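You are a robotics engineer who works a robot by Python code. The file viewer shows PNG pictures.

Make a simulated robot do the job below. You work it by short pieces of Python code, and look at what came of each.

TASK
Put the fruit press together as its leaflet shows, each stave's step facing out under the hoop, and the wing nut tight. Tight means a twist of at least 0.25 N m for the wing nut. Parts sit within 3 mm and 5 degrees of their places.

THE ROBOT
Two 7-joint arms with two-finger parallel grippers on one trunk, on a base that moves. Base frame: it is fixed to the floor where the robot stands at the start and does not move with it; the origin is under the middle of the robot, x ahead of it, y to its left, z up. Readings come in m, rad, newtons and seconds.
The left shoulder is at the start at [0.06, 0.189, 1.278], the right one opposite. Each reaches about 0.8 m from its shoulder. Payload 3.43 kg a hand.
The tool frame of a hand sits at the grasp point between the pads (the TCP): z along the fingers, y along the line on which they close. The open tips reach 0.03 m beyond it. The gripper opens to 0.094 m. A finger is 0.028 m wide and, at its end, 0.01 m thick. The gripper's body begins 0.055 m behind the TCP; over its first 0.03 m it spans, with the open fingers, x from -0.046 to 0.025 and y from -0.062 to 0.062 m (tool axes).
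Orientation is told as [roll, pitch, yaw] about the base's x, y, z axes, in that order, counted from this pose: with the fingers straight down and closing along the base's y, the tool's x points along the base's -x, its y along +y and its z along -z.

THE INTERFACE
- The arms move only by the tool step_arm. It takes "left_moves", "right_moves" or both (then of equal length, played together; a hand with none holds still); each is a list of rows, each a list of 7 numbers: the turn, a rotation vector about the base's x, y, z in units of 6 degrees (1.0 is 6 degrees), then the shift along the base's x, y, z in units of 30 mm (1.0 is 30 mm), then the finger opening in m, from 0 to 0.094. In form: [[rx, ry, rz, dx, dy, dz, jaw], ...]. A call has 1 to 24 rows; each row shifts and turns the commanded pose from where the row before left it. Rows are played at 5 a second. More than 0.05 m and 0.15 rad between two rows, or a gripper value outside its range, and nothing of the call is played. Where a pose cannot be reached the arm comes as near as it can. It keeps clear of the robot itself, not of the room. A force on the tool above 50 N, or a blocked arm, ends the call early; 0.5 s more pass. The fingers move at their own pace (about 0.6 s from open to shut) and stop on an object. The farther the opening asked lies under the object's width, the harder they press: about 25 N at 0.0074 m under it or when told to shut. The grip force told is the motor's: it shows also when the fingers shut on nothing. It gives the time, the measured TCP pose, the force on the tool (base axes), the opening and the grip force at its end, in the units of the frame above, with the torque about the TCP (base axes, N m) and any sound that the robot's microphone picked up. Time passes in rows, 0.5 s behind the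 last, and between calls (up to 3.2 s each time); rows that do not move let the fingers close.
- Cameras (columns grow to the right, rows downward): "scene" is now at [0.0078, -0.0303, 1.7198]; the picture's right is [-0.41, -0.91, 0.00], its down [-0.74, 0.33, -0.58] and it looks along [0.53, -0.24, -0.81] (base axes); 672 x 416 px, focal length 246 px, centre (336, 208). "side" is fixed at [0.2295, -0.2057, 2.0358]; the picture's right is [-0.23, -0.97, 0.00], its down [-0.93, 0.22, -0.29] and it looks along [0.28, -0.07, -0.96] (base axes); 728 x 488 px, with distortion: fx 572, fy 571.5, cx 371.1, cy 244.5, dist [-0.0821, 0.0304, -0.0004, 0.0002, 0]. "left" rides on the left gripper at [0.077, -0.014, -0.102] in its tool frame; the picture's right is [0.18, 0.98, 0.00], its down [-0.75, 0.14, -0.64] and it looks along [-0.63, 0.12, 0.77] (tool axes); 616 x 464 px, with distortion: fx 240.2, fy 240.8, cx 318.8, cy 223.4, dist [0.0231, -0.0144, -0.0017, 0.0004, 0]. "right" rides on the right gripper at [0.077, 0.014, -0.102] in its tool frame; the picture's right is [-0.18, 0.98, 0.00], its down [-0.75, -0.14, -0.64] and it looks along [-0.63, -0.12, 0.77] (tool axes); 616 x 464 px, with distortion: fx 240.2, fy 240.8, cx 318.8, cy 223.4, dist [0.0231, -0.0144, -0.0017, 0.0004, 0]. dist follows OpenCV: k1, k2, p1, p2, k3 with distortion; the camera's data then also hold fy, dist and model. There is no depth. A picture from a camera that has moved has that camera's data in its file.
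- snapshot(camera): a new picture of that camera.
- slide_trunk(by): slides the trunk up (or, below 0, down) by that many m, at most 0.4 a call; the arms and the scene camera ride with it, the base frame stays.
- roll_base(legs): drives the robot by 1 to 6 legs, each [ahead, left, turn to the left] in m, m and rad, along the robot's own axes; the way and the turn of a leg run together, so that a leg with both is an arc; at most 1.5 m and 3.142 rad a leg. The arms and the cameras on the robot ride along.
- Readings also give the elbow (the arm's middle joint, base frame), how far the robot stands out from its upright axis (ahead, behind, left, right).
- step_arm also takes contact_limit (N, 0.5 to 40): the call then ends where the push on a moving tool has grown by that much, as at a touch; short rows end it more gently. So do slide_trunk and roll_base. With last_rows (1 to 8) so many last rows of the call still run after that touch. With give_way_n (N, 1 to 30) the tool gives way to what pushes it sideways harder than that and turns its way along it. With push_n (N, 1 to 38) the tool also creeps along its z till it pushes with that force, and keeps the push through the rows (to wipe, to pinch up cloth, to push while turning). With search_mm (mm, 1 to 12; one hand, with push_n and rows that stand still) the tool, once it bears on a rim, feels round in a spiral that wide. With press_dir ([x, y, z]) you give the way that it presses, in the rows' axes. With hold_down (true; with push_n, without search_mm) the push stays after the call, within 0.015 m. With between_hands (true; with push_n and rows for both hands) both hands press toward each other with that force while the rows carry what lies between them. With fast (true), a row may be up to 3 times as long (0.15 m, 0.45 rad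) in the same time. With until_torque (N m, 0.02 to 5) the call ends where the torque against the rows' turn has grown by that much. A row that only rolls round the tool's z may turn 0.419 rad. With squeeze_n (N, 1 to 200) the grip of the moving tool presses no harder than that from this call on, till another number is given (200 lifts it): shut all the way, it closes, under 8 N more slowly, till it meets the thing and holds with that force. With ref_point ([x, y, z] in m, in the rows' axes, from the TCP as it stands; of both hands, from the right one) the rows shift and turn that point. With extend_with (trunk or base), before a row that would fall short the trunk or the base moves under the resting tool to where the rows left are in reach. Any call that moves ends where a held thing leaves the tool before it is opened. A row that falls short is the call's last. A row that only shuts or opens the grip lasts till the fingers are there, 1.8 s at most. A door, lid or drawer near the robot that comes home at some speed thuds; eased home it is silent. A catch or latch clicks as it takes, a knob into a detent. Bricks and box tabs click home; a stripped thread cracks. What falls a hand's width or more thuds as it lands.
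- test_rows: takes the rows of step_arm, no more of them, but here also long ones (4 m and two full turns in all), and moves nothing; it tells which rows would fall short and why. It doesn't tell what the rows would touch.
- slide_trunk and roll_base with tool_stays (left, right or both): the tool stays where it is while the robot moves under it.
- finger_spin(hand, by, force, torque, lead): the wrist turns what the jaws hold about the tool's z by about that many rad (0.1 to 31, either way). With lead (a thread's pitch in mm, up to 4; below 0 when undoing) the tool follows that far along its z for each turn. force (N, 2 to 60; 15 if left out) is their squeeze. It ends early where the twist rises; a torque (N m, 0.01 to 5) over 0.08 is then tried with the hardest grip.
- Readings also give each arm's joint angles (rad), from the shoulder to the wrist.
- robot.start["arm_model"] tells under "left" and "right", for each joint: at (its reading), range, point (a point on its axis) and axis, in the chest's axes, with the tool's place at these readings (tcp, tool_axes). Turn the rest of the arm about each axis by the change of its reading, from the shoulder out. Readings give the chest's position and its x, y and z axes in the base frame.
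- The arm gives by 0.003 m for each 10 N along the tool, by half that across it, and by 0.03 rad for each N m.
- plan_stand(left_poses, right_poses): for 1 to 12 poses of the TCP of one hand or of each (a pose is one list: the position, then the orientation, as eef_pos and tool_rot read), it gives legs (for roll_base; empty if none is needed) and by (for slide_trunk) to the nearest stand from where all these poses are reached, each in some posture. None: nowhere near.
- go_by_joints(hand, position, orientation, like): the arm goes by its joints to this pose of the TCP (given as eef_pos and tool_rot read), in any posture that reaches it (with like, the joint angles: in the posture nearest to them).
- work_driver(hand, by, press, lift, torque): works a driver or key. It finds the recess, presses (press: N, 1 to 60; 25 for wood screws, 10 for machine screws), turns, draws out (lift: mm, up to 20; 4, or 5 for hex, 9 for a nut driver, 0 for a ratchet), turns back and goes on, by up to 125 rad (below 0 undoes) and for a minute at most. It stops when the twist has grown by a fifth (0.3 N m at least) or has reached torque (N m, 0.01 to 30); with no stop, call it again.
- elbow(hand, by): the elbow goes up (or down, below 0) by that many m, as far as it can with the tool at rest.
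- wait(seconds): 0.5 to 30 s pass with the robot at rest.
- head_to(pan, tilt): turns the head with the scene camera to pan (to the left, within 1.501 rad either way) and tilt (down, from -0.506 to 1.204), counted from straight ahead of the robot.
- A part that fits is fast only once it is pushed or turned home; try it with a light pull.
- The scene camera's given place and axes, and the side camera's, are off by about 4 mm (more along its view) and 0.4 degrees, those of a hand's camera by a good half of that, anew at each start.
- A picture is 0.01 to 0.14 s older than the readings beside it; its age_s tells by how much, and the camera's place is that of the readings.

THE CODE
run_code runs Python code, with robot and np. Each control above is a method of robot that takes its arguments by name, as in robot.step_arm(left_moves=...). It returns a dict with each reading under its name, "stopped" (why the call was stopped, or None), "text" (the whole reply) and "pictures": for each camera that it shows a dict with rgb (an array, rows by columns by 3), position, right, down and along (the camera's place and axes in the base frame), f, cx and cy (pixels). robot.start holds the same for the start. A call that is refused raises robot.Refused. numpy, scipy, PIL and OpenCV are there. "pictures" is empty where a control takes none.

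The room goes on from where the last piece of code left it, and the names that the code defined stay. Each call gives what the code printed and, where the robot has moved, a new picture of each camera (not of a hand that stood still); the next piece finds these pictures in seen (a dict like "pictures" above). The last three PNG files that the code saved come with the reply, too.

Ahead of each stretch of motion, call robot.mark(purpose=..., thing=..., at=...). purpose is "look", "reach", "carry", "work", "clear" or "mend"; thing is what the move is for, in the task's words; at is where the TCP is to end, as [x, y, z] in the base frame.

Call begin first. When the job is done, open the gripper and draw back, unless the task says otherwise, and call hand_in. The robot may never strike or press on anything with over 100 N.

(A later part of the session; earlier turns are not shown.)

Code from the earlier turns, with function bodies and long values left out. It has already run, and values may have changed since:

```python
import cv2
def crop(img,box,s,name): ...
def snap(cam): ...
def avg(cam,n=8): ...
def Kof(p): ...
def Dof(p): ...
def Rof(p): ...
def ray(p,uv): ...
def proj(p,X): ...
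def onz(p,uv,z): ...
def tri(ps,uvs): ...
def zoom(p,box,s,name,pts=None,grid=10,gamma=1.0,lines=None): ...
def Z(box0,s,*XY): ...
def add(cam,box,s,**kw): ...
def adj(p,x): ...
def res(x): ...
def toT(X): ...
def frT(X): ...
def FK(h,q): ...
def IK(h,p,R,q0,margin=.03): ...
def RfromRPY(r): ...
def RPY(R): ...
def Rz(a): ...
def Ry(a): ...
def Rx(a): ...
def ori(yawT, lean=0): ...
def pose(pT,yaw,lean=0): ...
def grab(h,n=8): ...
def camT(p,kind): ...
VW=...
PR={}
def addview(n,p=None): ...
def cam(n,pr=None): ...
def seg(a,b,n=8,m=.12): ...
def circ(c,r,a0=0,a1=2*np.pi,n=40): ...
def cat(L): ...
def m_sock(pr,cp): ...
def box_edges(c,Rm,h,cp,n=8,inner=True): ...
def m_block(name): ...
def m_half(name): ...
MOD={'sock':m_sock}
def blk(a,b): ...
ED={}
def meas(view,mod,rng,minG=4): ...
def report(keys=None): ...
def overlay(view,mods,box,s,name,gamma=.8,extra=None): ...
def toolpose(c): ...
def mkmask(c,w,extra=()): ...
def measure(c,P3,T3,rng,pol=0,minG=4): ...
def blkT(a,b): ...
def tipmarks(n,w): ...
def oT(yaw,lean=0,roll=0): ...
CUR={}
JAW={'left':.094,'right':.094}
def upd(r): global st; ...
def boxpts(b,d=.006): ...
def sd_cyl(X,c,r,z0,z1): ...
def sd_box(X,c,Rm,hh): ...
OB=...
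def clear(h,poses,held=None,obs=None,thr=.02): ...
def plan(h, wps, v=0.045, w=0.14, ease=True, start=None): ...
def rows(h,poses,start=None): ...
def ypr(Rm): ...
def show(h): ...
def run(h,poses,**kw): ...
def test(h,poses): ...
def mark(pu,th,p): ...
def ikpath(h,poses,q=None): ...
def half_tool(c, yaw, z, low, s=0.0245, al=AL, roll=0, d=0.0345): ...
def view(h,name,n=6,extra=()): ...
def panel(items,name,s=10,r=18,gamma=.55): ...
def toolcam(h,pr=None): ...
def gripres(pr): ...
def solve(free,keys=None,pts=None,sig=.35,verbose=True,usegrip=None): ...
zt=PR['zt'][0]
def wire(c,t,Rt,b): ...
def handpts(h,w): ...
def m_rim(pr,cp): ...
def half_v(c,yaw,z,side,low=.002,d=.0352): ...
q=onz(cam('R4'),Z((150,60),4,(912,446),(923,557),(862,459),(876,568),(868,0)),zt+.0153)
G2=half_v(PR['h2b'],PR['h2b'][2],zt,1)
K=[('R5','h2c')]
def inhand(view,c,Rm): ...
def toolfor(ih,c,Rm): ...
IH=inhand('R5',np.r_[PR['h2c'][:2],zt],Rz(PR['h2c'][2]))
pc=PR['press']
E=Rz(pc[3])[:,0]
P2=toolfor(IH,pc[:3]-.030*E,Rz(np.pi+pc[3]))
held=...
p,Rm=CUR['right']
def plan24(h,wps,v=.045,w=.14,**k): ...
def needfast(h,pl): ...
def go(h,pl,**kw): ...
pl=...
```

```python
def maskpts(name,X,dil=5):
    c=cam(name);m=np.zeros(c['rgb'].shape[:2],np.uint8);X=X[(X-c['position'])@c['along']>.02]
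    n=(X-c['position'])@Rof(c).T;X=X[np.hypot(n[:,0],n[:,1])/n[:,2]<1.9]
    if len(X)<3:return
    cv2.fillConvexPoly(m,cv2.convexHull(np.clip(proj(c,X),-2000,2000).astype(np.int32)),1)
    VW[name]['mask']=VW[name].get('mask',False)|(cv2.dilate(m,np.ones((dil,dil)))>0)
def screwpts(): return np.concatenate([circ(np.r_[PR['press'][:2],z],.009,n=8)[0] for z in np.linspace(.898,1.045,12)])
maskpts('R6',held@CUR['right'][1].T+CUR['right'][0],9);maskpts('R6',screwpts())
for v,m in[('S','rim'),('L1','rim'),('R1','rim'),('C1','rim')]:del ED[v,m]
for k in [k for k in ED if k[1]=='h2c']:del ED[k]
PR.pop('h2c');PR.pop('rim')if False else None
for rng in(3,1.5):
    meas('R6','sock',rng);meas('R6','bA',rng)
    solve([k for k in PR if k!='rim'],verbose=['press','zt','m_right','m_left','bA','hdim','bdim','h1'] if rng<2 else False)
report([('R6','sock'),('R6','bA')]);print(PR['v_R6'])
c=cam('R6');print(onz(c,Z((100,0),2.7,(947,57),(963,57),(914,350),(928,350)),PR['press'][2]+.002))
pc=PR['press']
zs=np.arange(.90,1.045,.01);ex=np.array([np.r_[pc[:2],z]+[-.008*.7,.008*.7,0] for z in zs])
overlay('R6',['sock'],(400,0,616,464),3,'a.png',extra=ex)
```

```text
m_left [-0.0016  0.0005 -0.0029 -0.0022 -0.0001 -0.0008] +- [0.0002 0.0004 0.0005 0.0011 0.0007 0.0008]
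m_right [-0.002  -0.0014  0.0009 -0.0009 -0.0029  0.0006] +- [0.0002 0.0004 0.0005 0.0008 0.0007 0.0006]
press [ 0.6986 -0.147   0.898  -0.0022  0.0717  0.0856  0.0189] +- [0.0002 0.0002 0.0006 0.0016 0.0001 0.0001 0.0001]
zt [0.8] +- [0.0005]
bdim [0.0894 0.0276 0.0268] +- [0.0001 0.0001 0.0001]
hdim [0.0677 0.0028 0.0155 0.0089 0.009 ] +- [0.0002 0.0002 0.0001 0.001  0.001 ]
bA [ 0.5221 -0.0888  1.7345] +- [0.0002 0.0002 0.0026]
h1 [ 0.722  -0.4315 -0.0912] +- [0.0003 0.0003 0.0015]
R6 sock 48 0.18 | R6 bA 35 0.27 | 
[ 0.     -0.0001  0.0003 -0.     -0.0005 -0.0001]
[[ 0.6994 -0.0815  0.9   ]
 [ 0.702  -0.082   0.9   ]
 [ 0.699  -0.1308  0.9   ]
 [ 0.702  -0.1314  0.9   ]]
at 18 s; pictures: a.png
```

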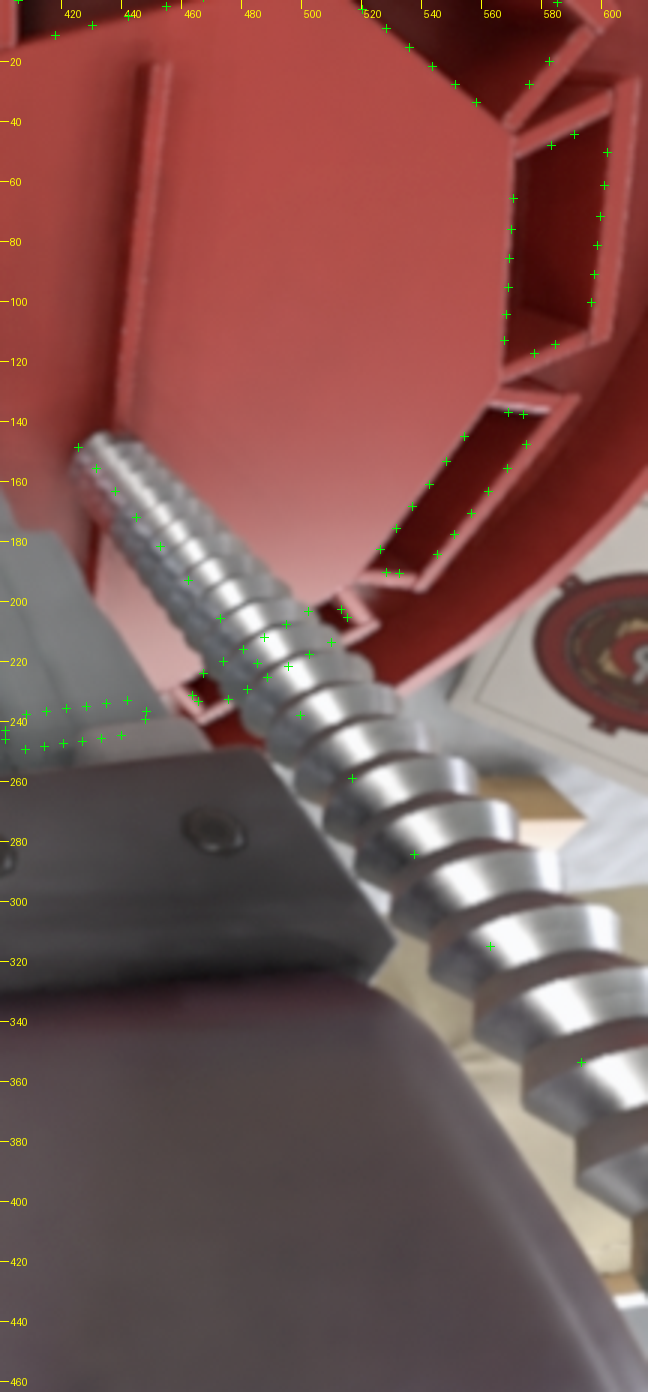

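```python
pc=PR['press'];zt=PR['zt'][0];E=Rz(pc[3])[:,0]
P2=toolfor(IH,pc[:3]-.030*E,Rz(np.pi+pc[3]))
mark('carry','half plate',P2[0])
pl=plan('right',[(P2[0]+[0,0,.0003],P2[1],None)],v=.007)+[(P2[0]+[0,0,.0003],P2[1],.074)]
go('right',pl)
Rp=oT(-90+np.degrees(pc[3]));B=pc[:3]-.115*E+[0,0,.0302+.003]
p=CUR['right'][0]
pl=plan('right',[(p+[0,0,.021],Rp,.074,.004),(B+[0,0,.021],Rp,.001,.006),(B,Rp,.001)],v=.016)
print(len(pl),clear('right',pl))
mark('reach','half plate',B)
go('right',pl)
view('right','R7')
PR['h2d']=np.r_[pc[:2]-.03*E[:2],np.pi,pc[2]];MOD['h2d']=m_half('h2d')
overlay('R7',['sock','h2d'],(200,0,616,300),3.3,'a.png')
```

```text
right t 18.8 p [ 0.6335 -0.1469  0.9307] yaw/lean/roll [-91.81   0.21  -0.02] F [-0.3 -0.8 -0.2] M [-0.01 -0.    0.02] w 0.0742 g 0.0 q [-0.48  0.5   1.04  1.34 -0.01  0.27  2.09]
["right joints allow a turn about the tool's z of: [0.873, -5.061]"]
  err mm [-0.1 -0.8 -0.6] deg [-0.24  0.13 -0.51]
7 {('fing', 'screw'): (0.0041, 0), ('fing', 'tray'): (0.0032, 6), ('body', 'screw'): (0.0082, 0)}
right t 20.5 p [ 0.5828 -0.1467  0.9301] yaw/lean/roll [-89.96  -0.08   0.23] F [-0.6  0.5 -0.2] M [-0.01 -0.01  0.01] w 0.0001 g 17.6 q [-0.56  0.39  1.12  1.48 -0.01  0.15  2.13]
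["right joints allow a turn about the tool's z of: [0.873, -6.283]"]
  err mm [-0.8 -0.  -1.1] deg [ 0.08 -0.23  0.16]
at 21 s; pictures: scene, right, side, a.png
```

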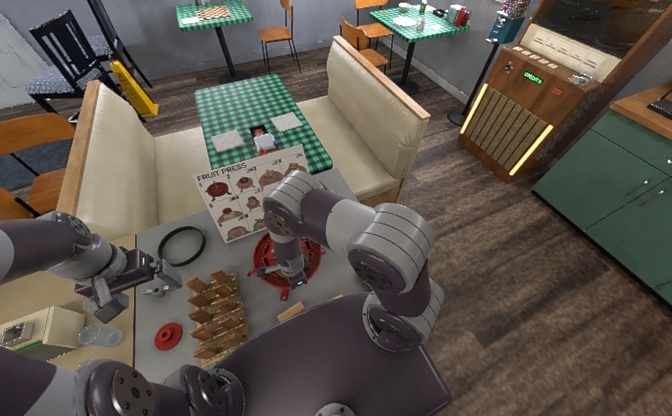

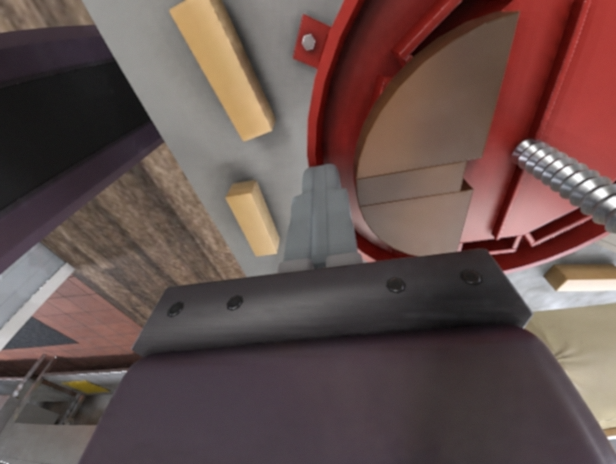

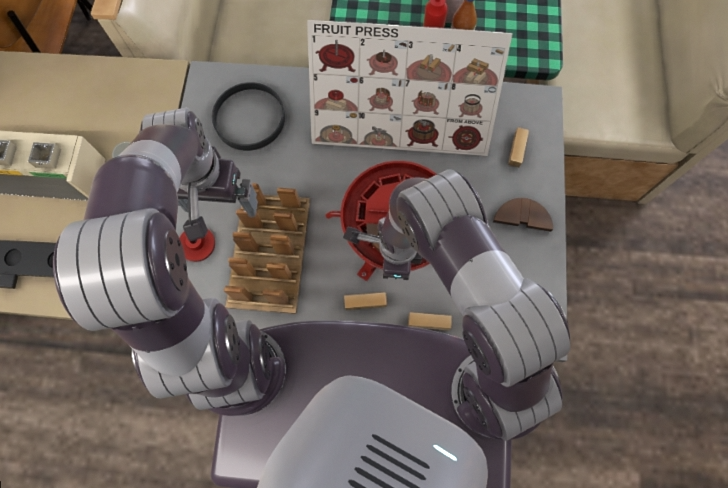

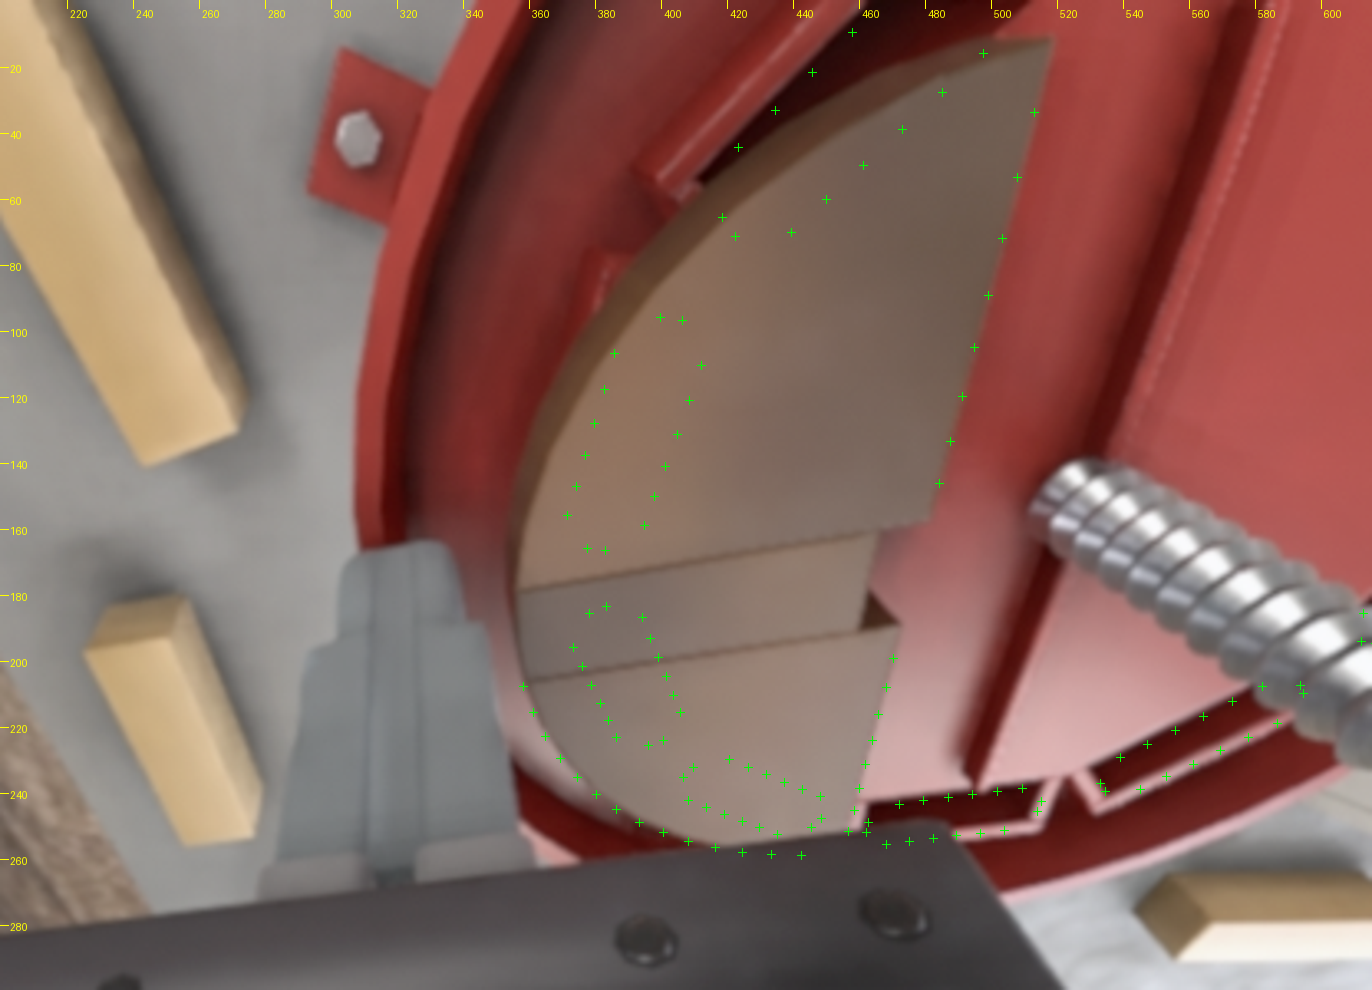

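```python
B2=pc[:3]-.0755*E+[0,0,.0302+.003]
mark('work','half plate',B2)
pl=plan('right',[(B2,Rp,.001)],v=.005,ease=False)
run('right',pl,contact_limit=5)
view('right','R8')
PR['h2d']=np.r_[pc[:2],np.pi,pc[2]]
overlay('R8',['sock','h2d'],(200,0,616,300),3.3,'a.png')
```

```text
right t 22.8 p [ 0.6232 -0.1461  0.9312] yaw/lean/roll [-90.03  -0.06  -0.01] F [-0.3 -0.2 -1.2] M [-0.01 -0.    0.03] w 0.0001 g 18.7 q [-0.49  0.48  1.05  1.38  0.    0.25  2.05]
["right joints allow a turn about the tool's z of: [0.873, -5.061]"]
  err mm [0.1 0.8 0. ] deg [0.06 0.01 0.1 ]
at 23 s; pictures: scene, right, side, a.png
```

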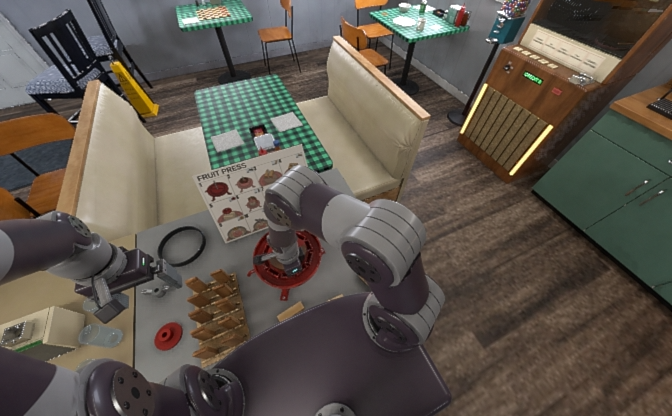

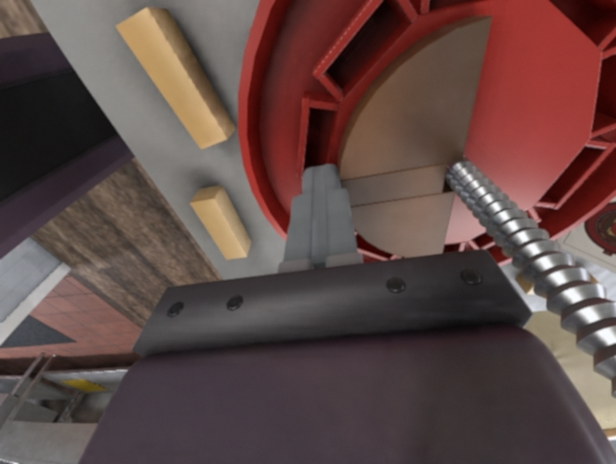

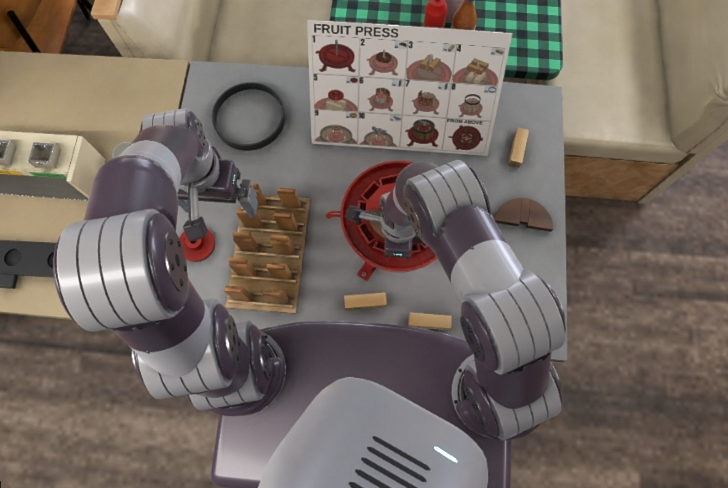

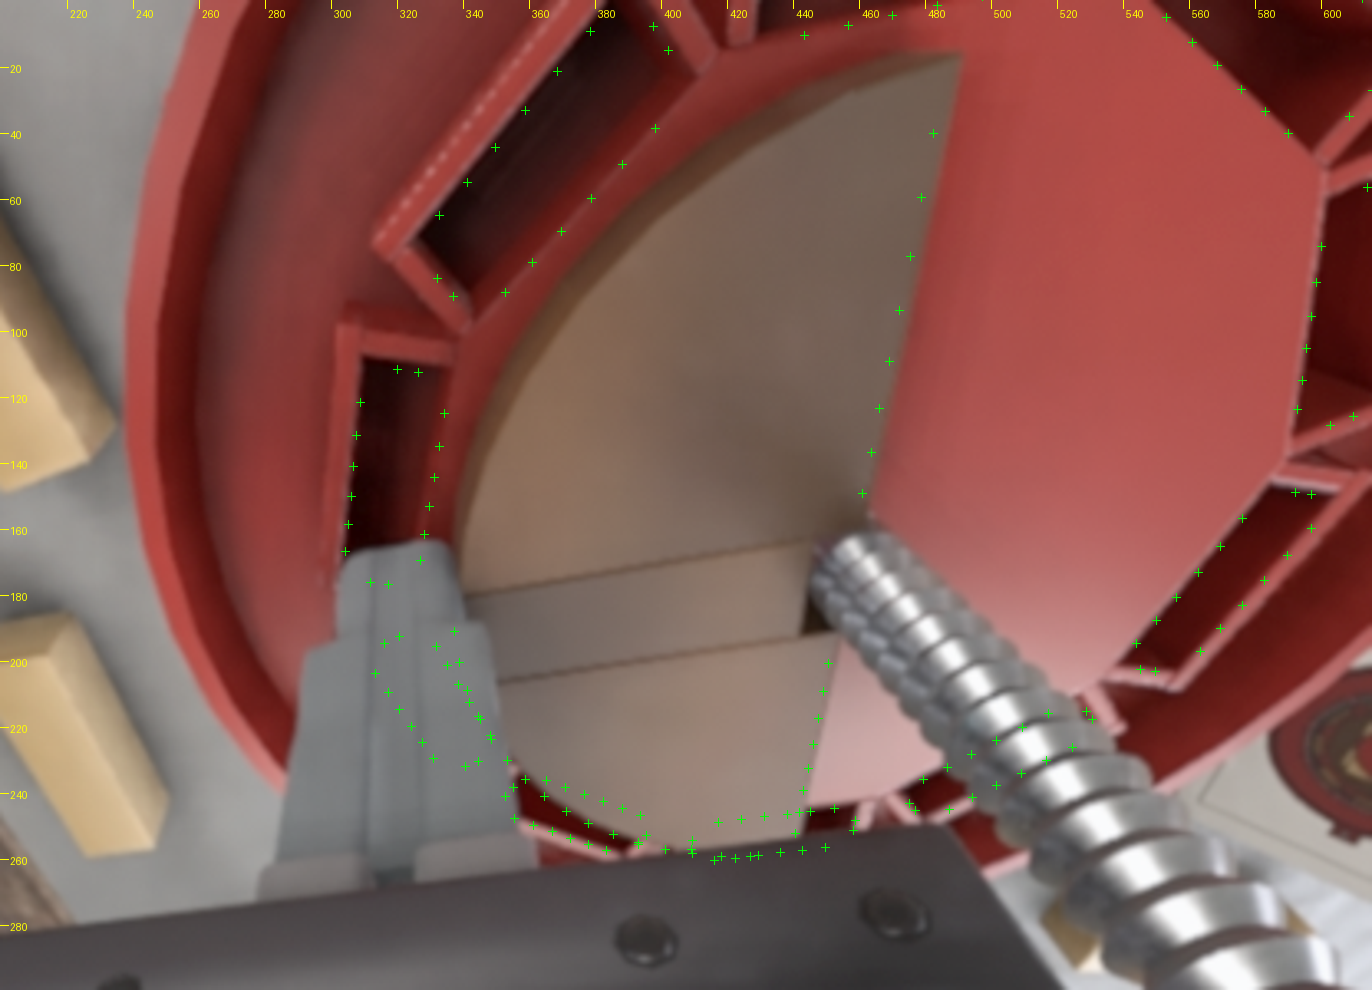

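```python
OB['halves']=lambda X:sd_cyl(X,PR['press'],.068,.89,PR['press'][2]+.0155)
G1=half_v(PR['h1'],PR['h1'][2],zt,-1)
p=CUR['right'][0]
pl=plan24('right',[(p+[-.012,0,.03],None,.02,.015),([.625,-.33,.96],None,.07,.06),(G1[0]+[0,0,.06],G1[1],.084,.03),(*G1,.084)])
print(len(pl),clear('right',pl[1:]));test('right',pl)
mark('reach','half plate',G1[0])
go('right',pl)
view('right','R9');overlay('R9',['h1'],(150,20,500,300),3,'a.png')
```

```text
12 {('fing', 'table'): (0.0022, 10), ('fing', 'halves'): (0.0175, 0)}
test: every row is in reach
right t 26.0 p [ 0.7589 -0.4358  0.8331] yaw/lean/roll [-95.21  -0.17  -0.15] F [-1.3 -1.3  0.5] M [-0.03 -0.01  0.01] w 0.0841 g 0.0 q [0.3  1.17 0.71 0.76 0.   0.51 1.35]
["right joints allow a turn about the tool's z of: [1.571, -4.363]"]
  err mm [ 1.8 -1.2  0.9] deg [0.18 0.14 0.01]
at 26 s; pictures: scene, right, side, a.png
```

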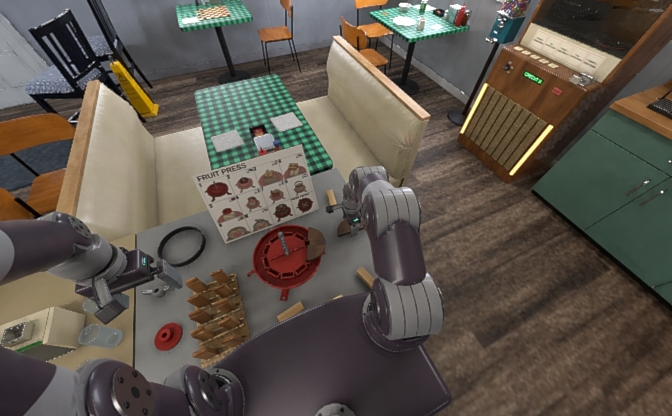

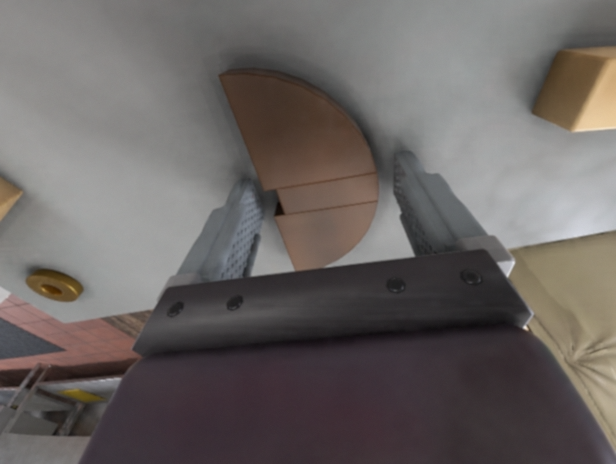

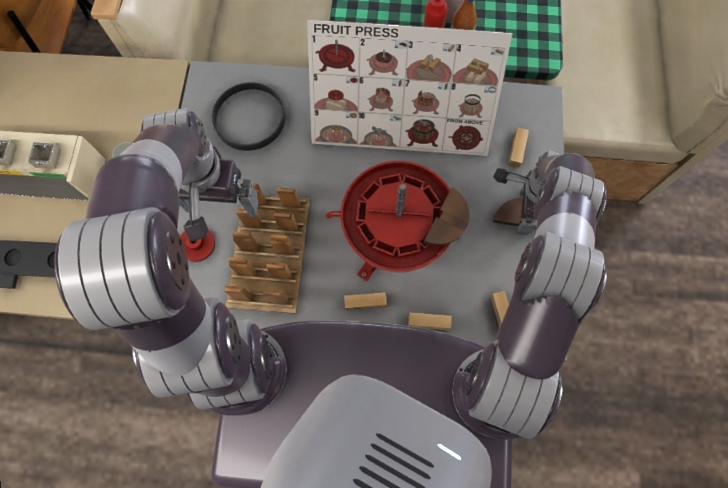

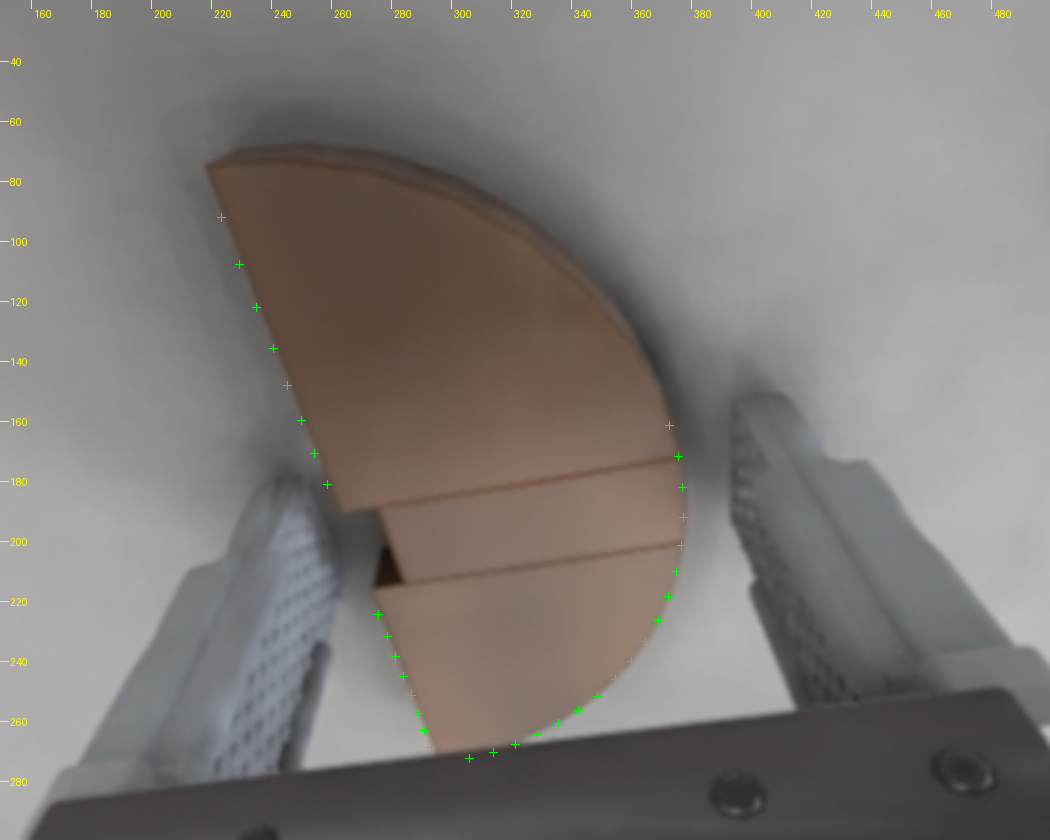

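```python
S3=avg('side');addview('S3',camT(S3,'side'));C3=avg('scene');addview('C3',camT(C3,'scene'))
zoom(S3,(330,150,490,285),8,'a.png',gamma=.7);zoom(C3,(240,215,340,300),10,'b.png',gamma=.7)
for x in pl[:6]:print(x[0],x[2])
```

```text
[ 0.6141 -0.1473  0.9541] 0.01624975556763587
[ 0.6142 -0.1856  0.9609] 0.030761607031552493
[ 0.6173 -0.2269  0.9607] 0.04196593316583472
[ 0.6204 -0.2681  0.9604] 0.05317025930011697
[ 0.6282 -0.3084  0.9575] 0.06494033061166134
[ 0.6475 -0.3435  0.9483] 0.07206793420647878
at 26 s; pictures: a.png, b.png
```

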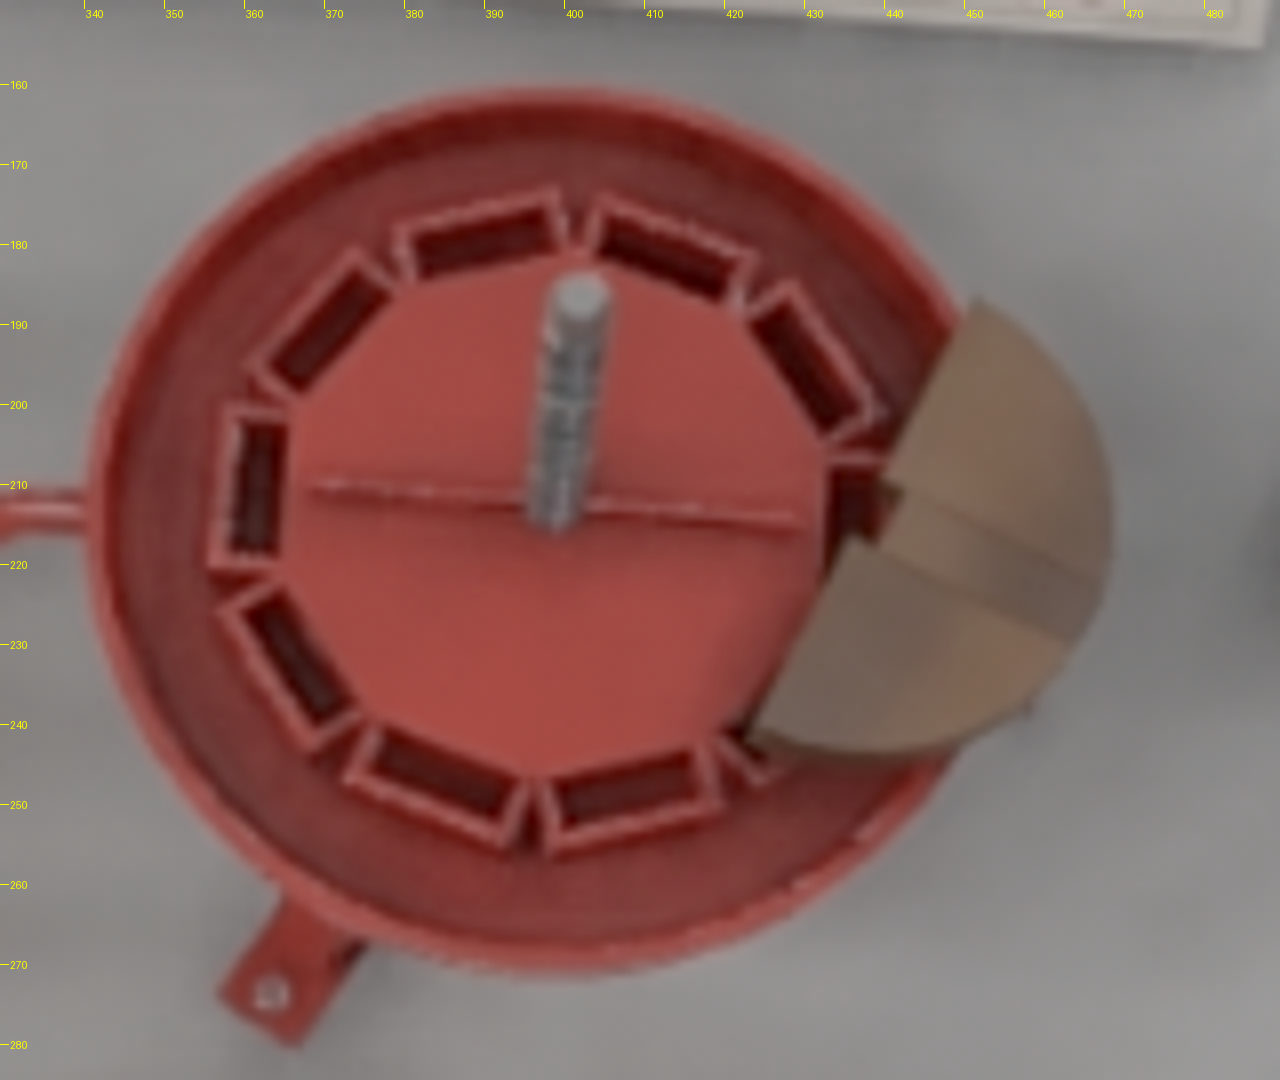

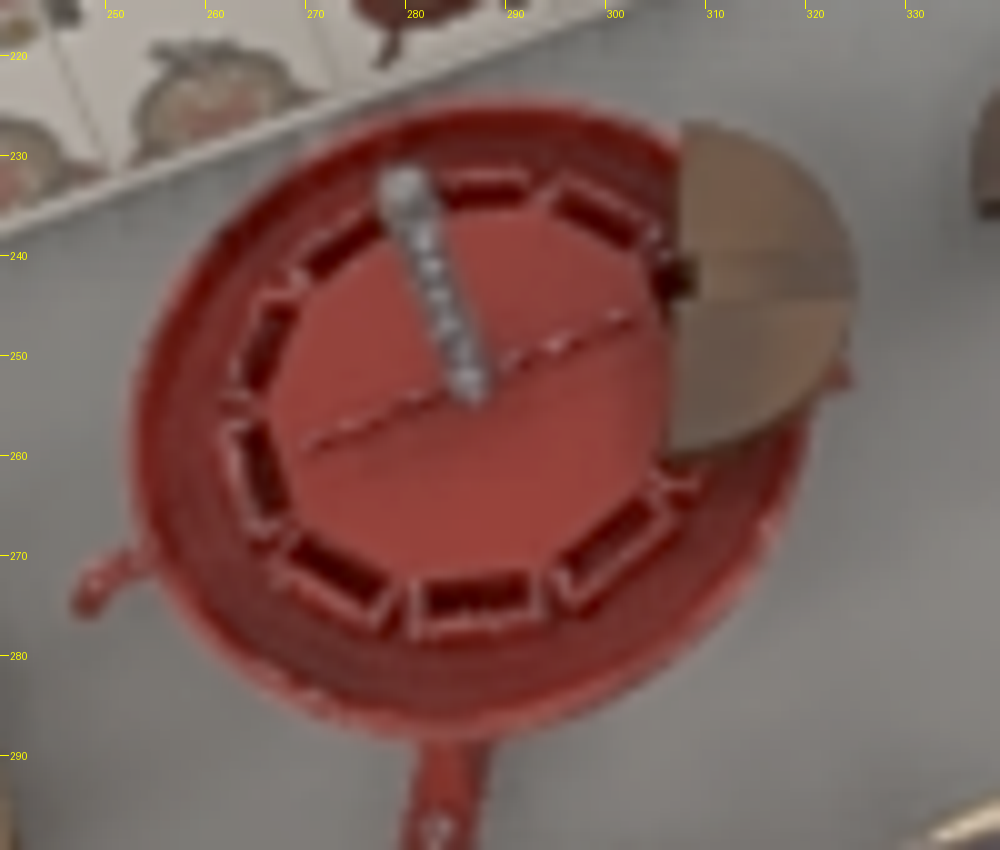

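```python
mark('reach','half plate',G1[0])
run('right',[(*G1,.074),(*G1,.05)])
view('right','R10')
PR['h1c']=PR['h1'].copy();MOD['h1c']=m_half('h1c');K=[('R10','h1c')]
for rng in(5,3,2):
    meas('R10','h1c',rng,3);solve(['h1c'],K,[],verbose=rng==2)
report(K);overlay('R10',['h1c'],(150,20,500,300),3,'a.png');del ED[K[0]]
IH=inhand('R10',np.r_[PR['h1c'][:2],zt],Rz(PR['h1c'][2]));print(IH[0]);PR.pop('h1c');MOD.pop('h1c')
P1=toolfor(IH,pc[:3]+.030*E,Rz(pc[3]));print(P1[0],ypr(P1[1]))
held=np.concatenate([circ([0,0,z],.068,-1.55,1.55,20)[0] for z in(0,.015)]+[seg([.002,-.068,z],[.002,.068,z],20,0)[0] for z in(0,.015)])@IH[1].T+IH[0]
p=CUR['right'][0]
pl=plan24('right',[([p[0]+.01,p[1],.985],None,None,.04),([.79,-.22,.985],P1[1],None,.04),(P1[0]+[.018,0,.04],None,None,.015),(P1[0]+[.004,0,.012],P1[1],None)],v=.04)
print(len(pl),clear('right',pl,held,thr=.03));test('right',pl)
```

```text
right t 26.6 p [ 0.7566 -0.4358  0.8322] yaw/lean/roll [-95.24  -0.07   0.24] F [ 0.6 -0.6  2.2] M [0.06 0.1  0.05] w 0.0652 g 25.3 q [0.3  1.16 0.72 0.77 0.   0.49 1.35]
["right joints allow a turn about the tool's z of: [1.571, -4.363]"]
  err mm [-0.5 -1.1  0. ] deg [ 0.04 -0.24 -0.02]
h1c [ 0.7216 -0.4305 -0.0956] +- [0.0001 0.0003 0.0017]
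R10 h1c 16 0.07 | 
[ 0.0019 -0.0352  0.0313]
[ 0.7637 -0.1489  0.9294] [-89.89  -0.07   0.24]
13 {('fing', 'table'): (0.0256, 0), ('fing', 'screw'): (0.0198, 12), ('fing', 'tray'): (0.0133, 12), ('fing', 'halves'): (-0.0022, 12), ('body', 'screw'): (0.0117, 12), ('held', 'table'): (0.0243, 0), ('held', 'screw'): (0.0282, 12), ('held', 'tray'): (0.012, 12), ('held', 'halves'): (-0.0035, 12)}
test: every row is in reach
at 27 s; pictures: scene, right, side, a.png
```

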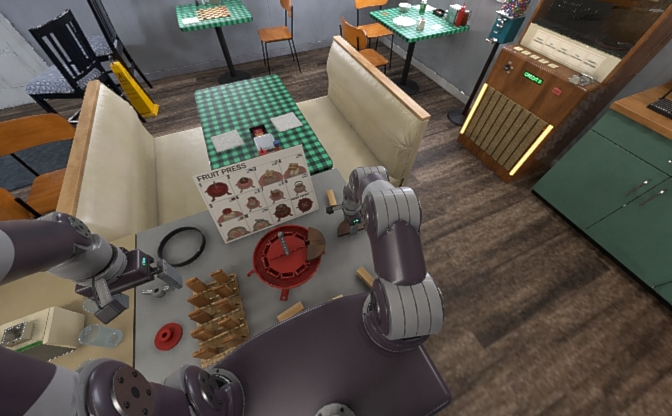

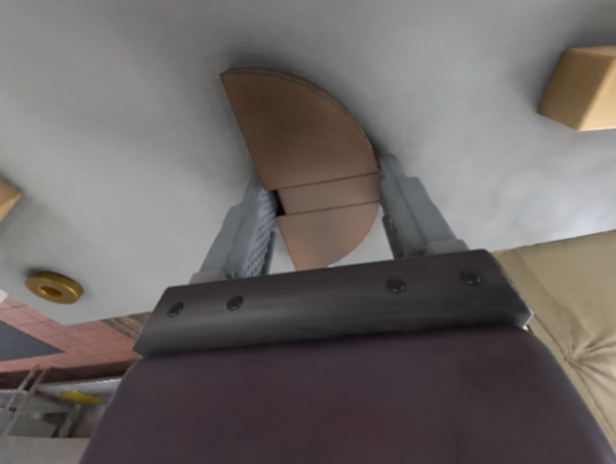

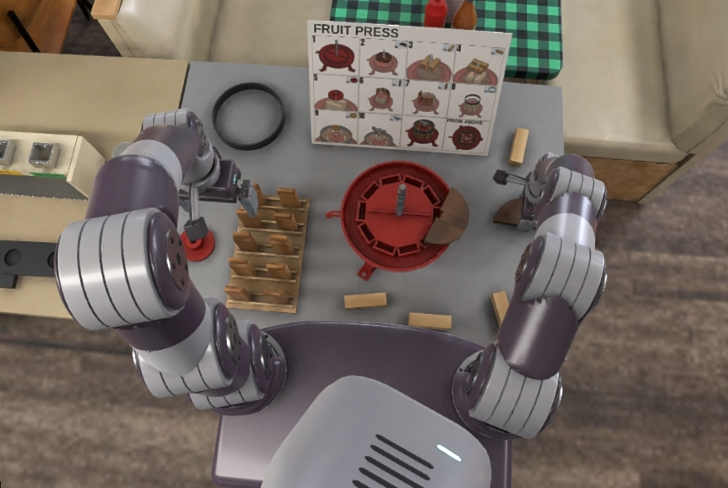

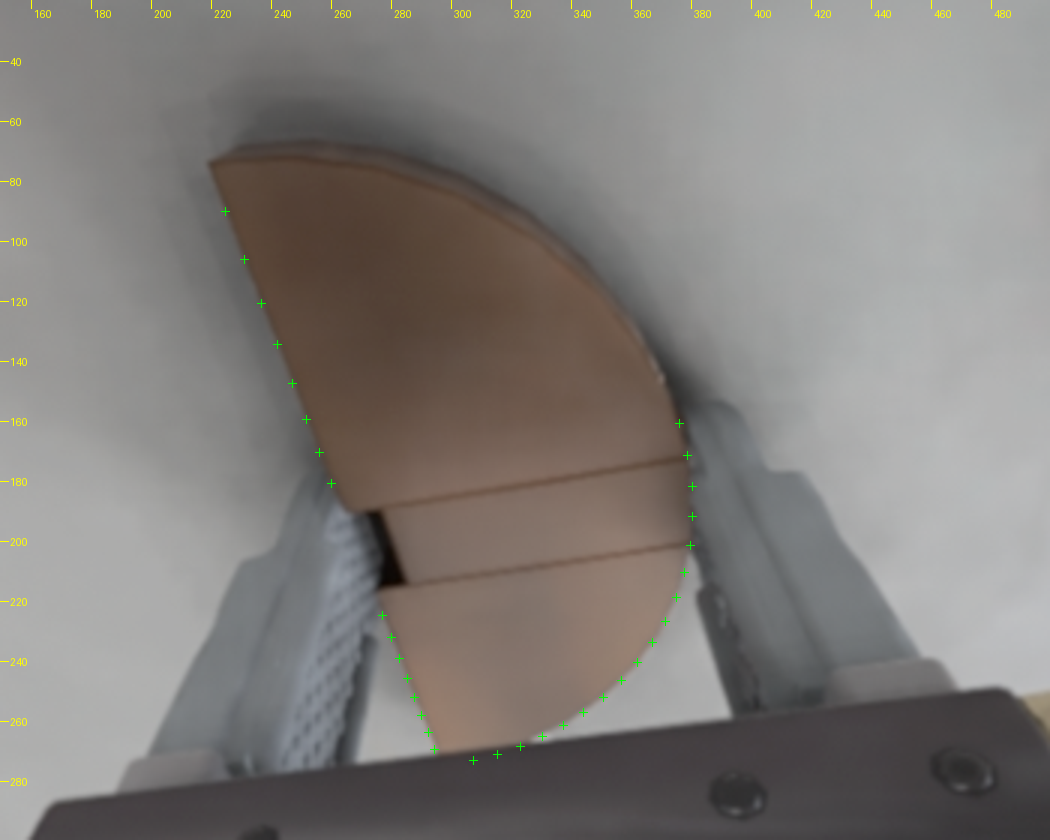

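```python
q=onz(cam('R10'),Z((150,20),3,(382,509),(405,584),(688,459),(688,541)),zt+.0153)
a,b=q[:2].mean(0),q[2:].mean(0);yw=np.arctan2(*(b-a)[1::-1]);print(a-Rz(yw)@[.0093,0,0],yw)
c_=a-Rz(-.0945)@[.0093,0,0]
IH=inhand('R10',np.r_[c_[:2],zt],Rz(-.0945));print(IH[0])
P1=toolfor(IH,pc[:3]+.030*E,Rz(pc[3]))
pl=plan24('right',[([p[0]+.01,p[1],.985],None,None,.04),([.79,-.22,.985],P1[1],None,.04),(P1[0]+[.018,0,.04],None,None,.015),(P1[0]+[.004,0,.012],P1[1],None)],v=.04)
mark('carry','half plate',P1[0])
go('right',pl)
view('right','R11');overlay('R11',['sock'],(50,0,566,300),2.7,'a.png')
```

```text
[ 0.7222 -0.4305  0.8153] -0.09543082660160498
[ 0.002  -0.0346  0.0313]
right t 29.7 p [ 0.7674 -0.147   0.9409] yaw/lean/roll [-90.05   0.37   0.24] F [-0.1 -0.7 -0.5] M [ 0.02 -0.03 -0.01] w 0.0652 g 24.2 q [-0.35  0.85  0.71  0.96 -0.01  0.61  1.92]
["right joints allow a turn about the tool's z of: [1.047, -4.887]"]
  err mm [ 0.4  2.  -0.5] deg [-0.44 -0.01 -0.1 ]
at 30 s; pictures: scene, right, side, a.png
```

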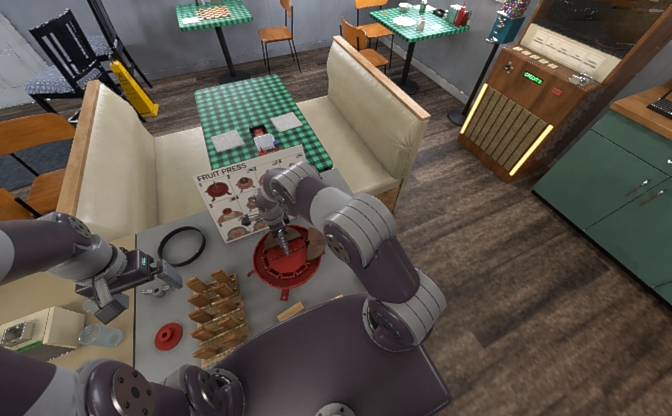

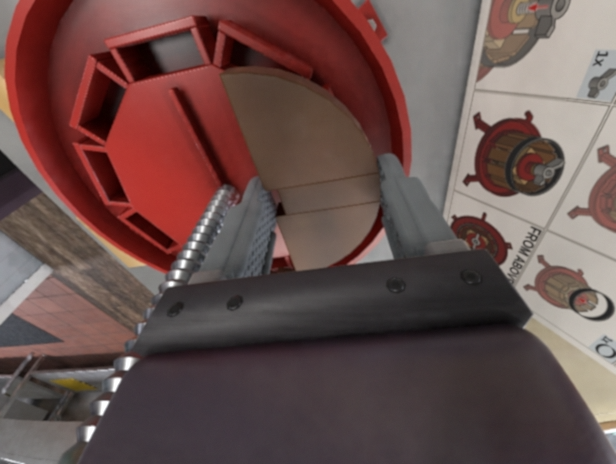

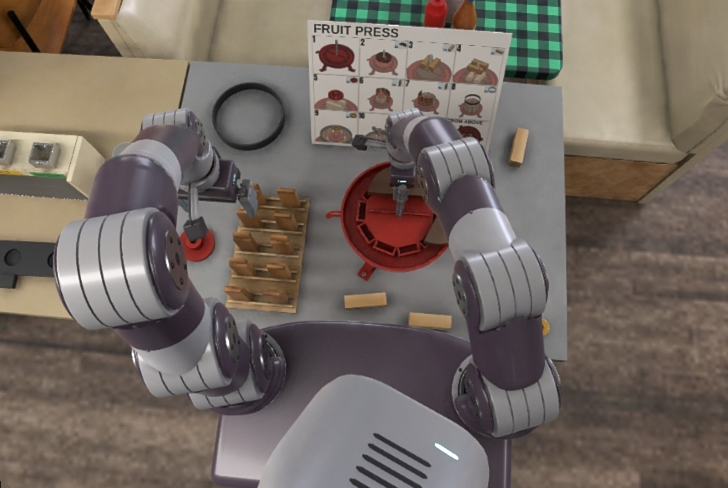

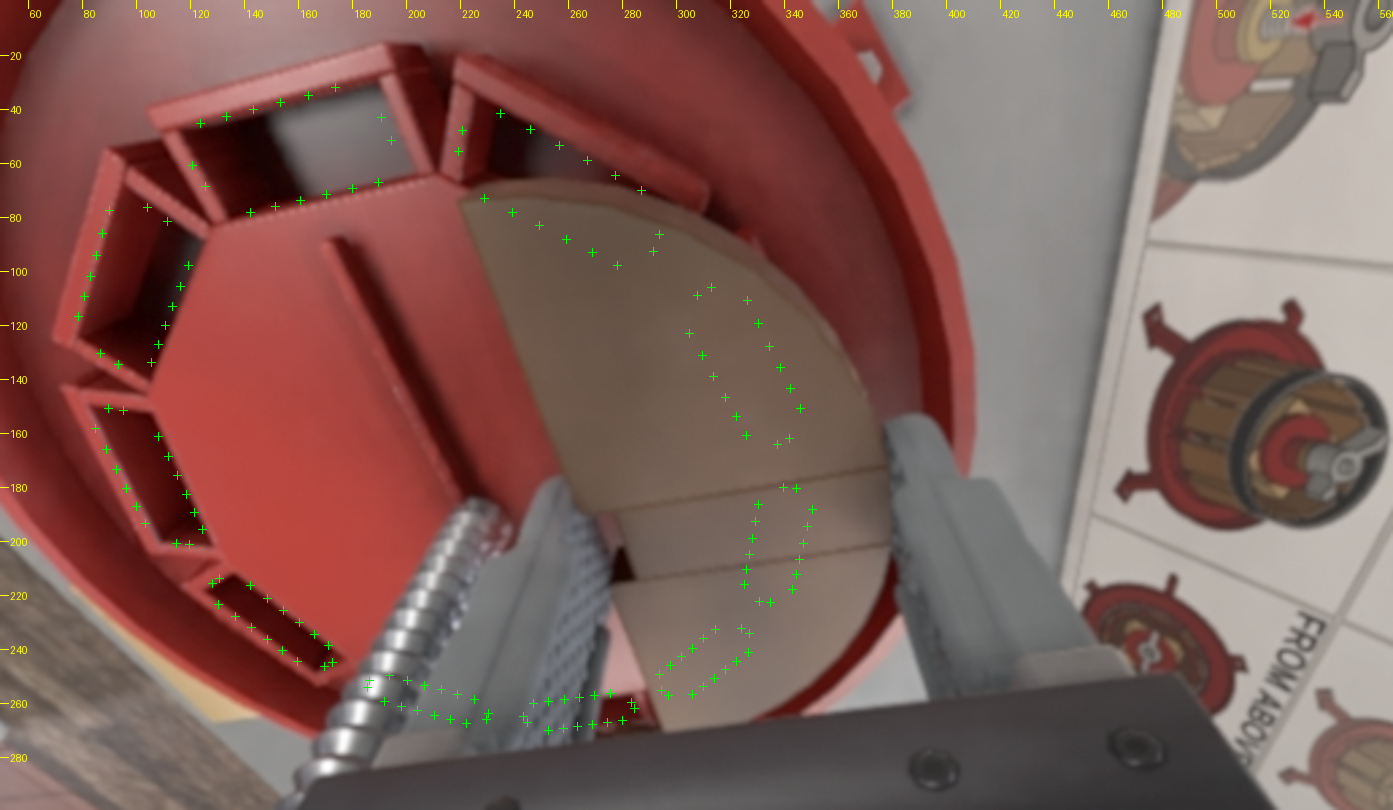

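```python
def lagjaw(h,pl,n=1):
    js=[JAW[h]]*n+[x[2] for x in pl];out=[(x[0],x[1],js[i]) for i,x in enumerate(pl)];out[-1]=pl[-1];return out
mark('carry','half plate',P1[0])
pl=plan('right',[(P1[0]+[0,0,.0005],P1[1],None)],v=.007)+[(P1[0]+[0,0,.0005],P1[1],.074)]
go('right',pl)
B=pc[:3]+.115*E+[0,0,.0302+.003]
p=CUR['right'][0]
pl=lagjaw('right',plan('right',[(p+[0,0,.024],Rp,.074,.004),(B+[0,0,.022],Rp,.001,.006),(B,Rp,.001)],v=.015))
print(len(pl),[(x[0].round(3),round(x[2],3)) for x in pl]);test('right',pl)
mark('reach','half plate',B)
go('right',pl)
view('right','R12')
PR['h1d']=np.r_[pc[:2]+.03*E[:2],0,pc[2]];MOD['h1d']=m_half('h1d')
overlay('R12',['sock','h1d'],(0,0,616,330),2.3,'a.png')
```

```text
right t 30.6 p [ 0.7624 -0.1504  0.9301] yaw/lean/roll [-89.95  -0.41   0.27] F [ 0.2 -0.4  0.3] M [ 0.    0.02 -0.04] w 0.0741 g 0.1 q [-0.34  0.87  0.73  0.96  0.01  0.58  1.9 ]
["right joints allow a turn about the tool's z of: [1.047, -4.887]"]
  err mm [-0.7 -1.4  0.2] deg [ 0.35 -0.03  0.  ]
8 [(array([ 0.762, -0.15 ,  0.939]), 0.074), (array([ 0.763, -0.15 ,  0.953]), 0.074), (array([ 0.777, -0.15 ,  0.954]), 0.074), (array([ 0.791, -0.149,  0.954]), 0.054), (array([ 0.805, -0.148,  0.953]), 0.033), (array([ 0.814, -0.147,  0.945]), 0.013), (array([ 0.814, -0.147,  0.935]), 0.001), (array([ 0.814, -0.147,  0.931]), 0.001)]
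test: every row is in reach
right t 32.7 p [ 0.814  -0.1453  0.9308] yaw/lean/roll [-89.97   0.41  -0.12] F [ 0.2  0.4 -0.6] M [-0.01 -0.01 -0.03] w 0.0 g 17.2 q [-0.32  1.09  0.54  0.75 -0.01  0.77  1.89]
["right joints allow a turn about the tool's z of: [1.047, -4.887]"]
  err mm [ 0.4  1.9 -0.3] deg [-0.41  0.12  0.16]
at 33 s; pictures: scene, right, side, a.png
```

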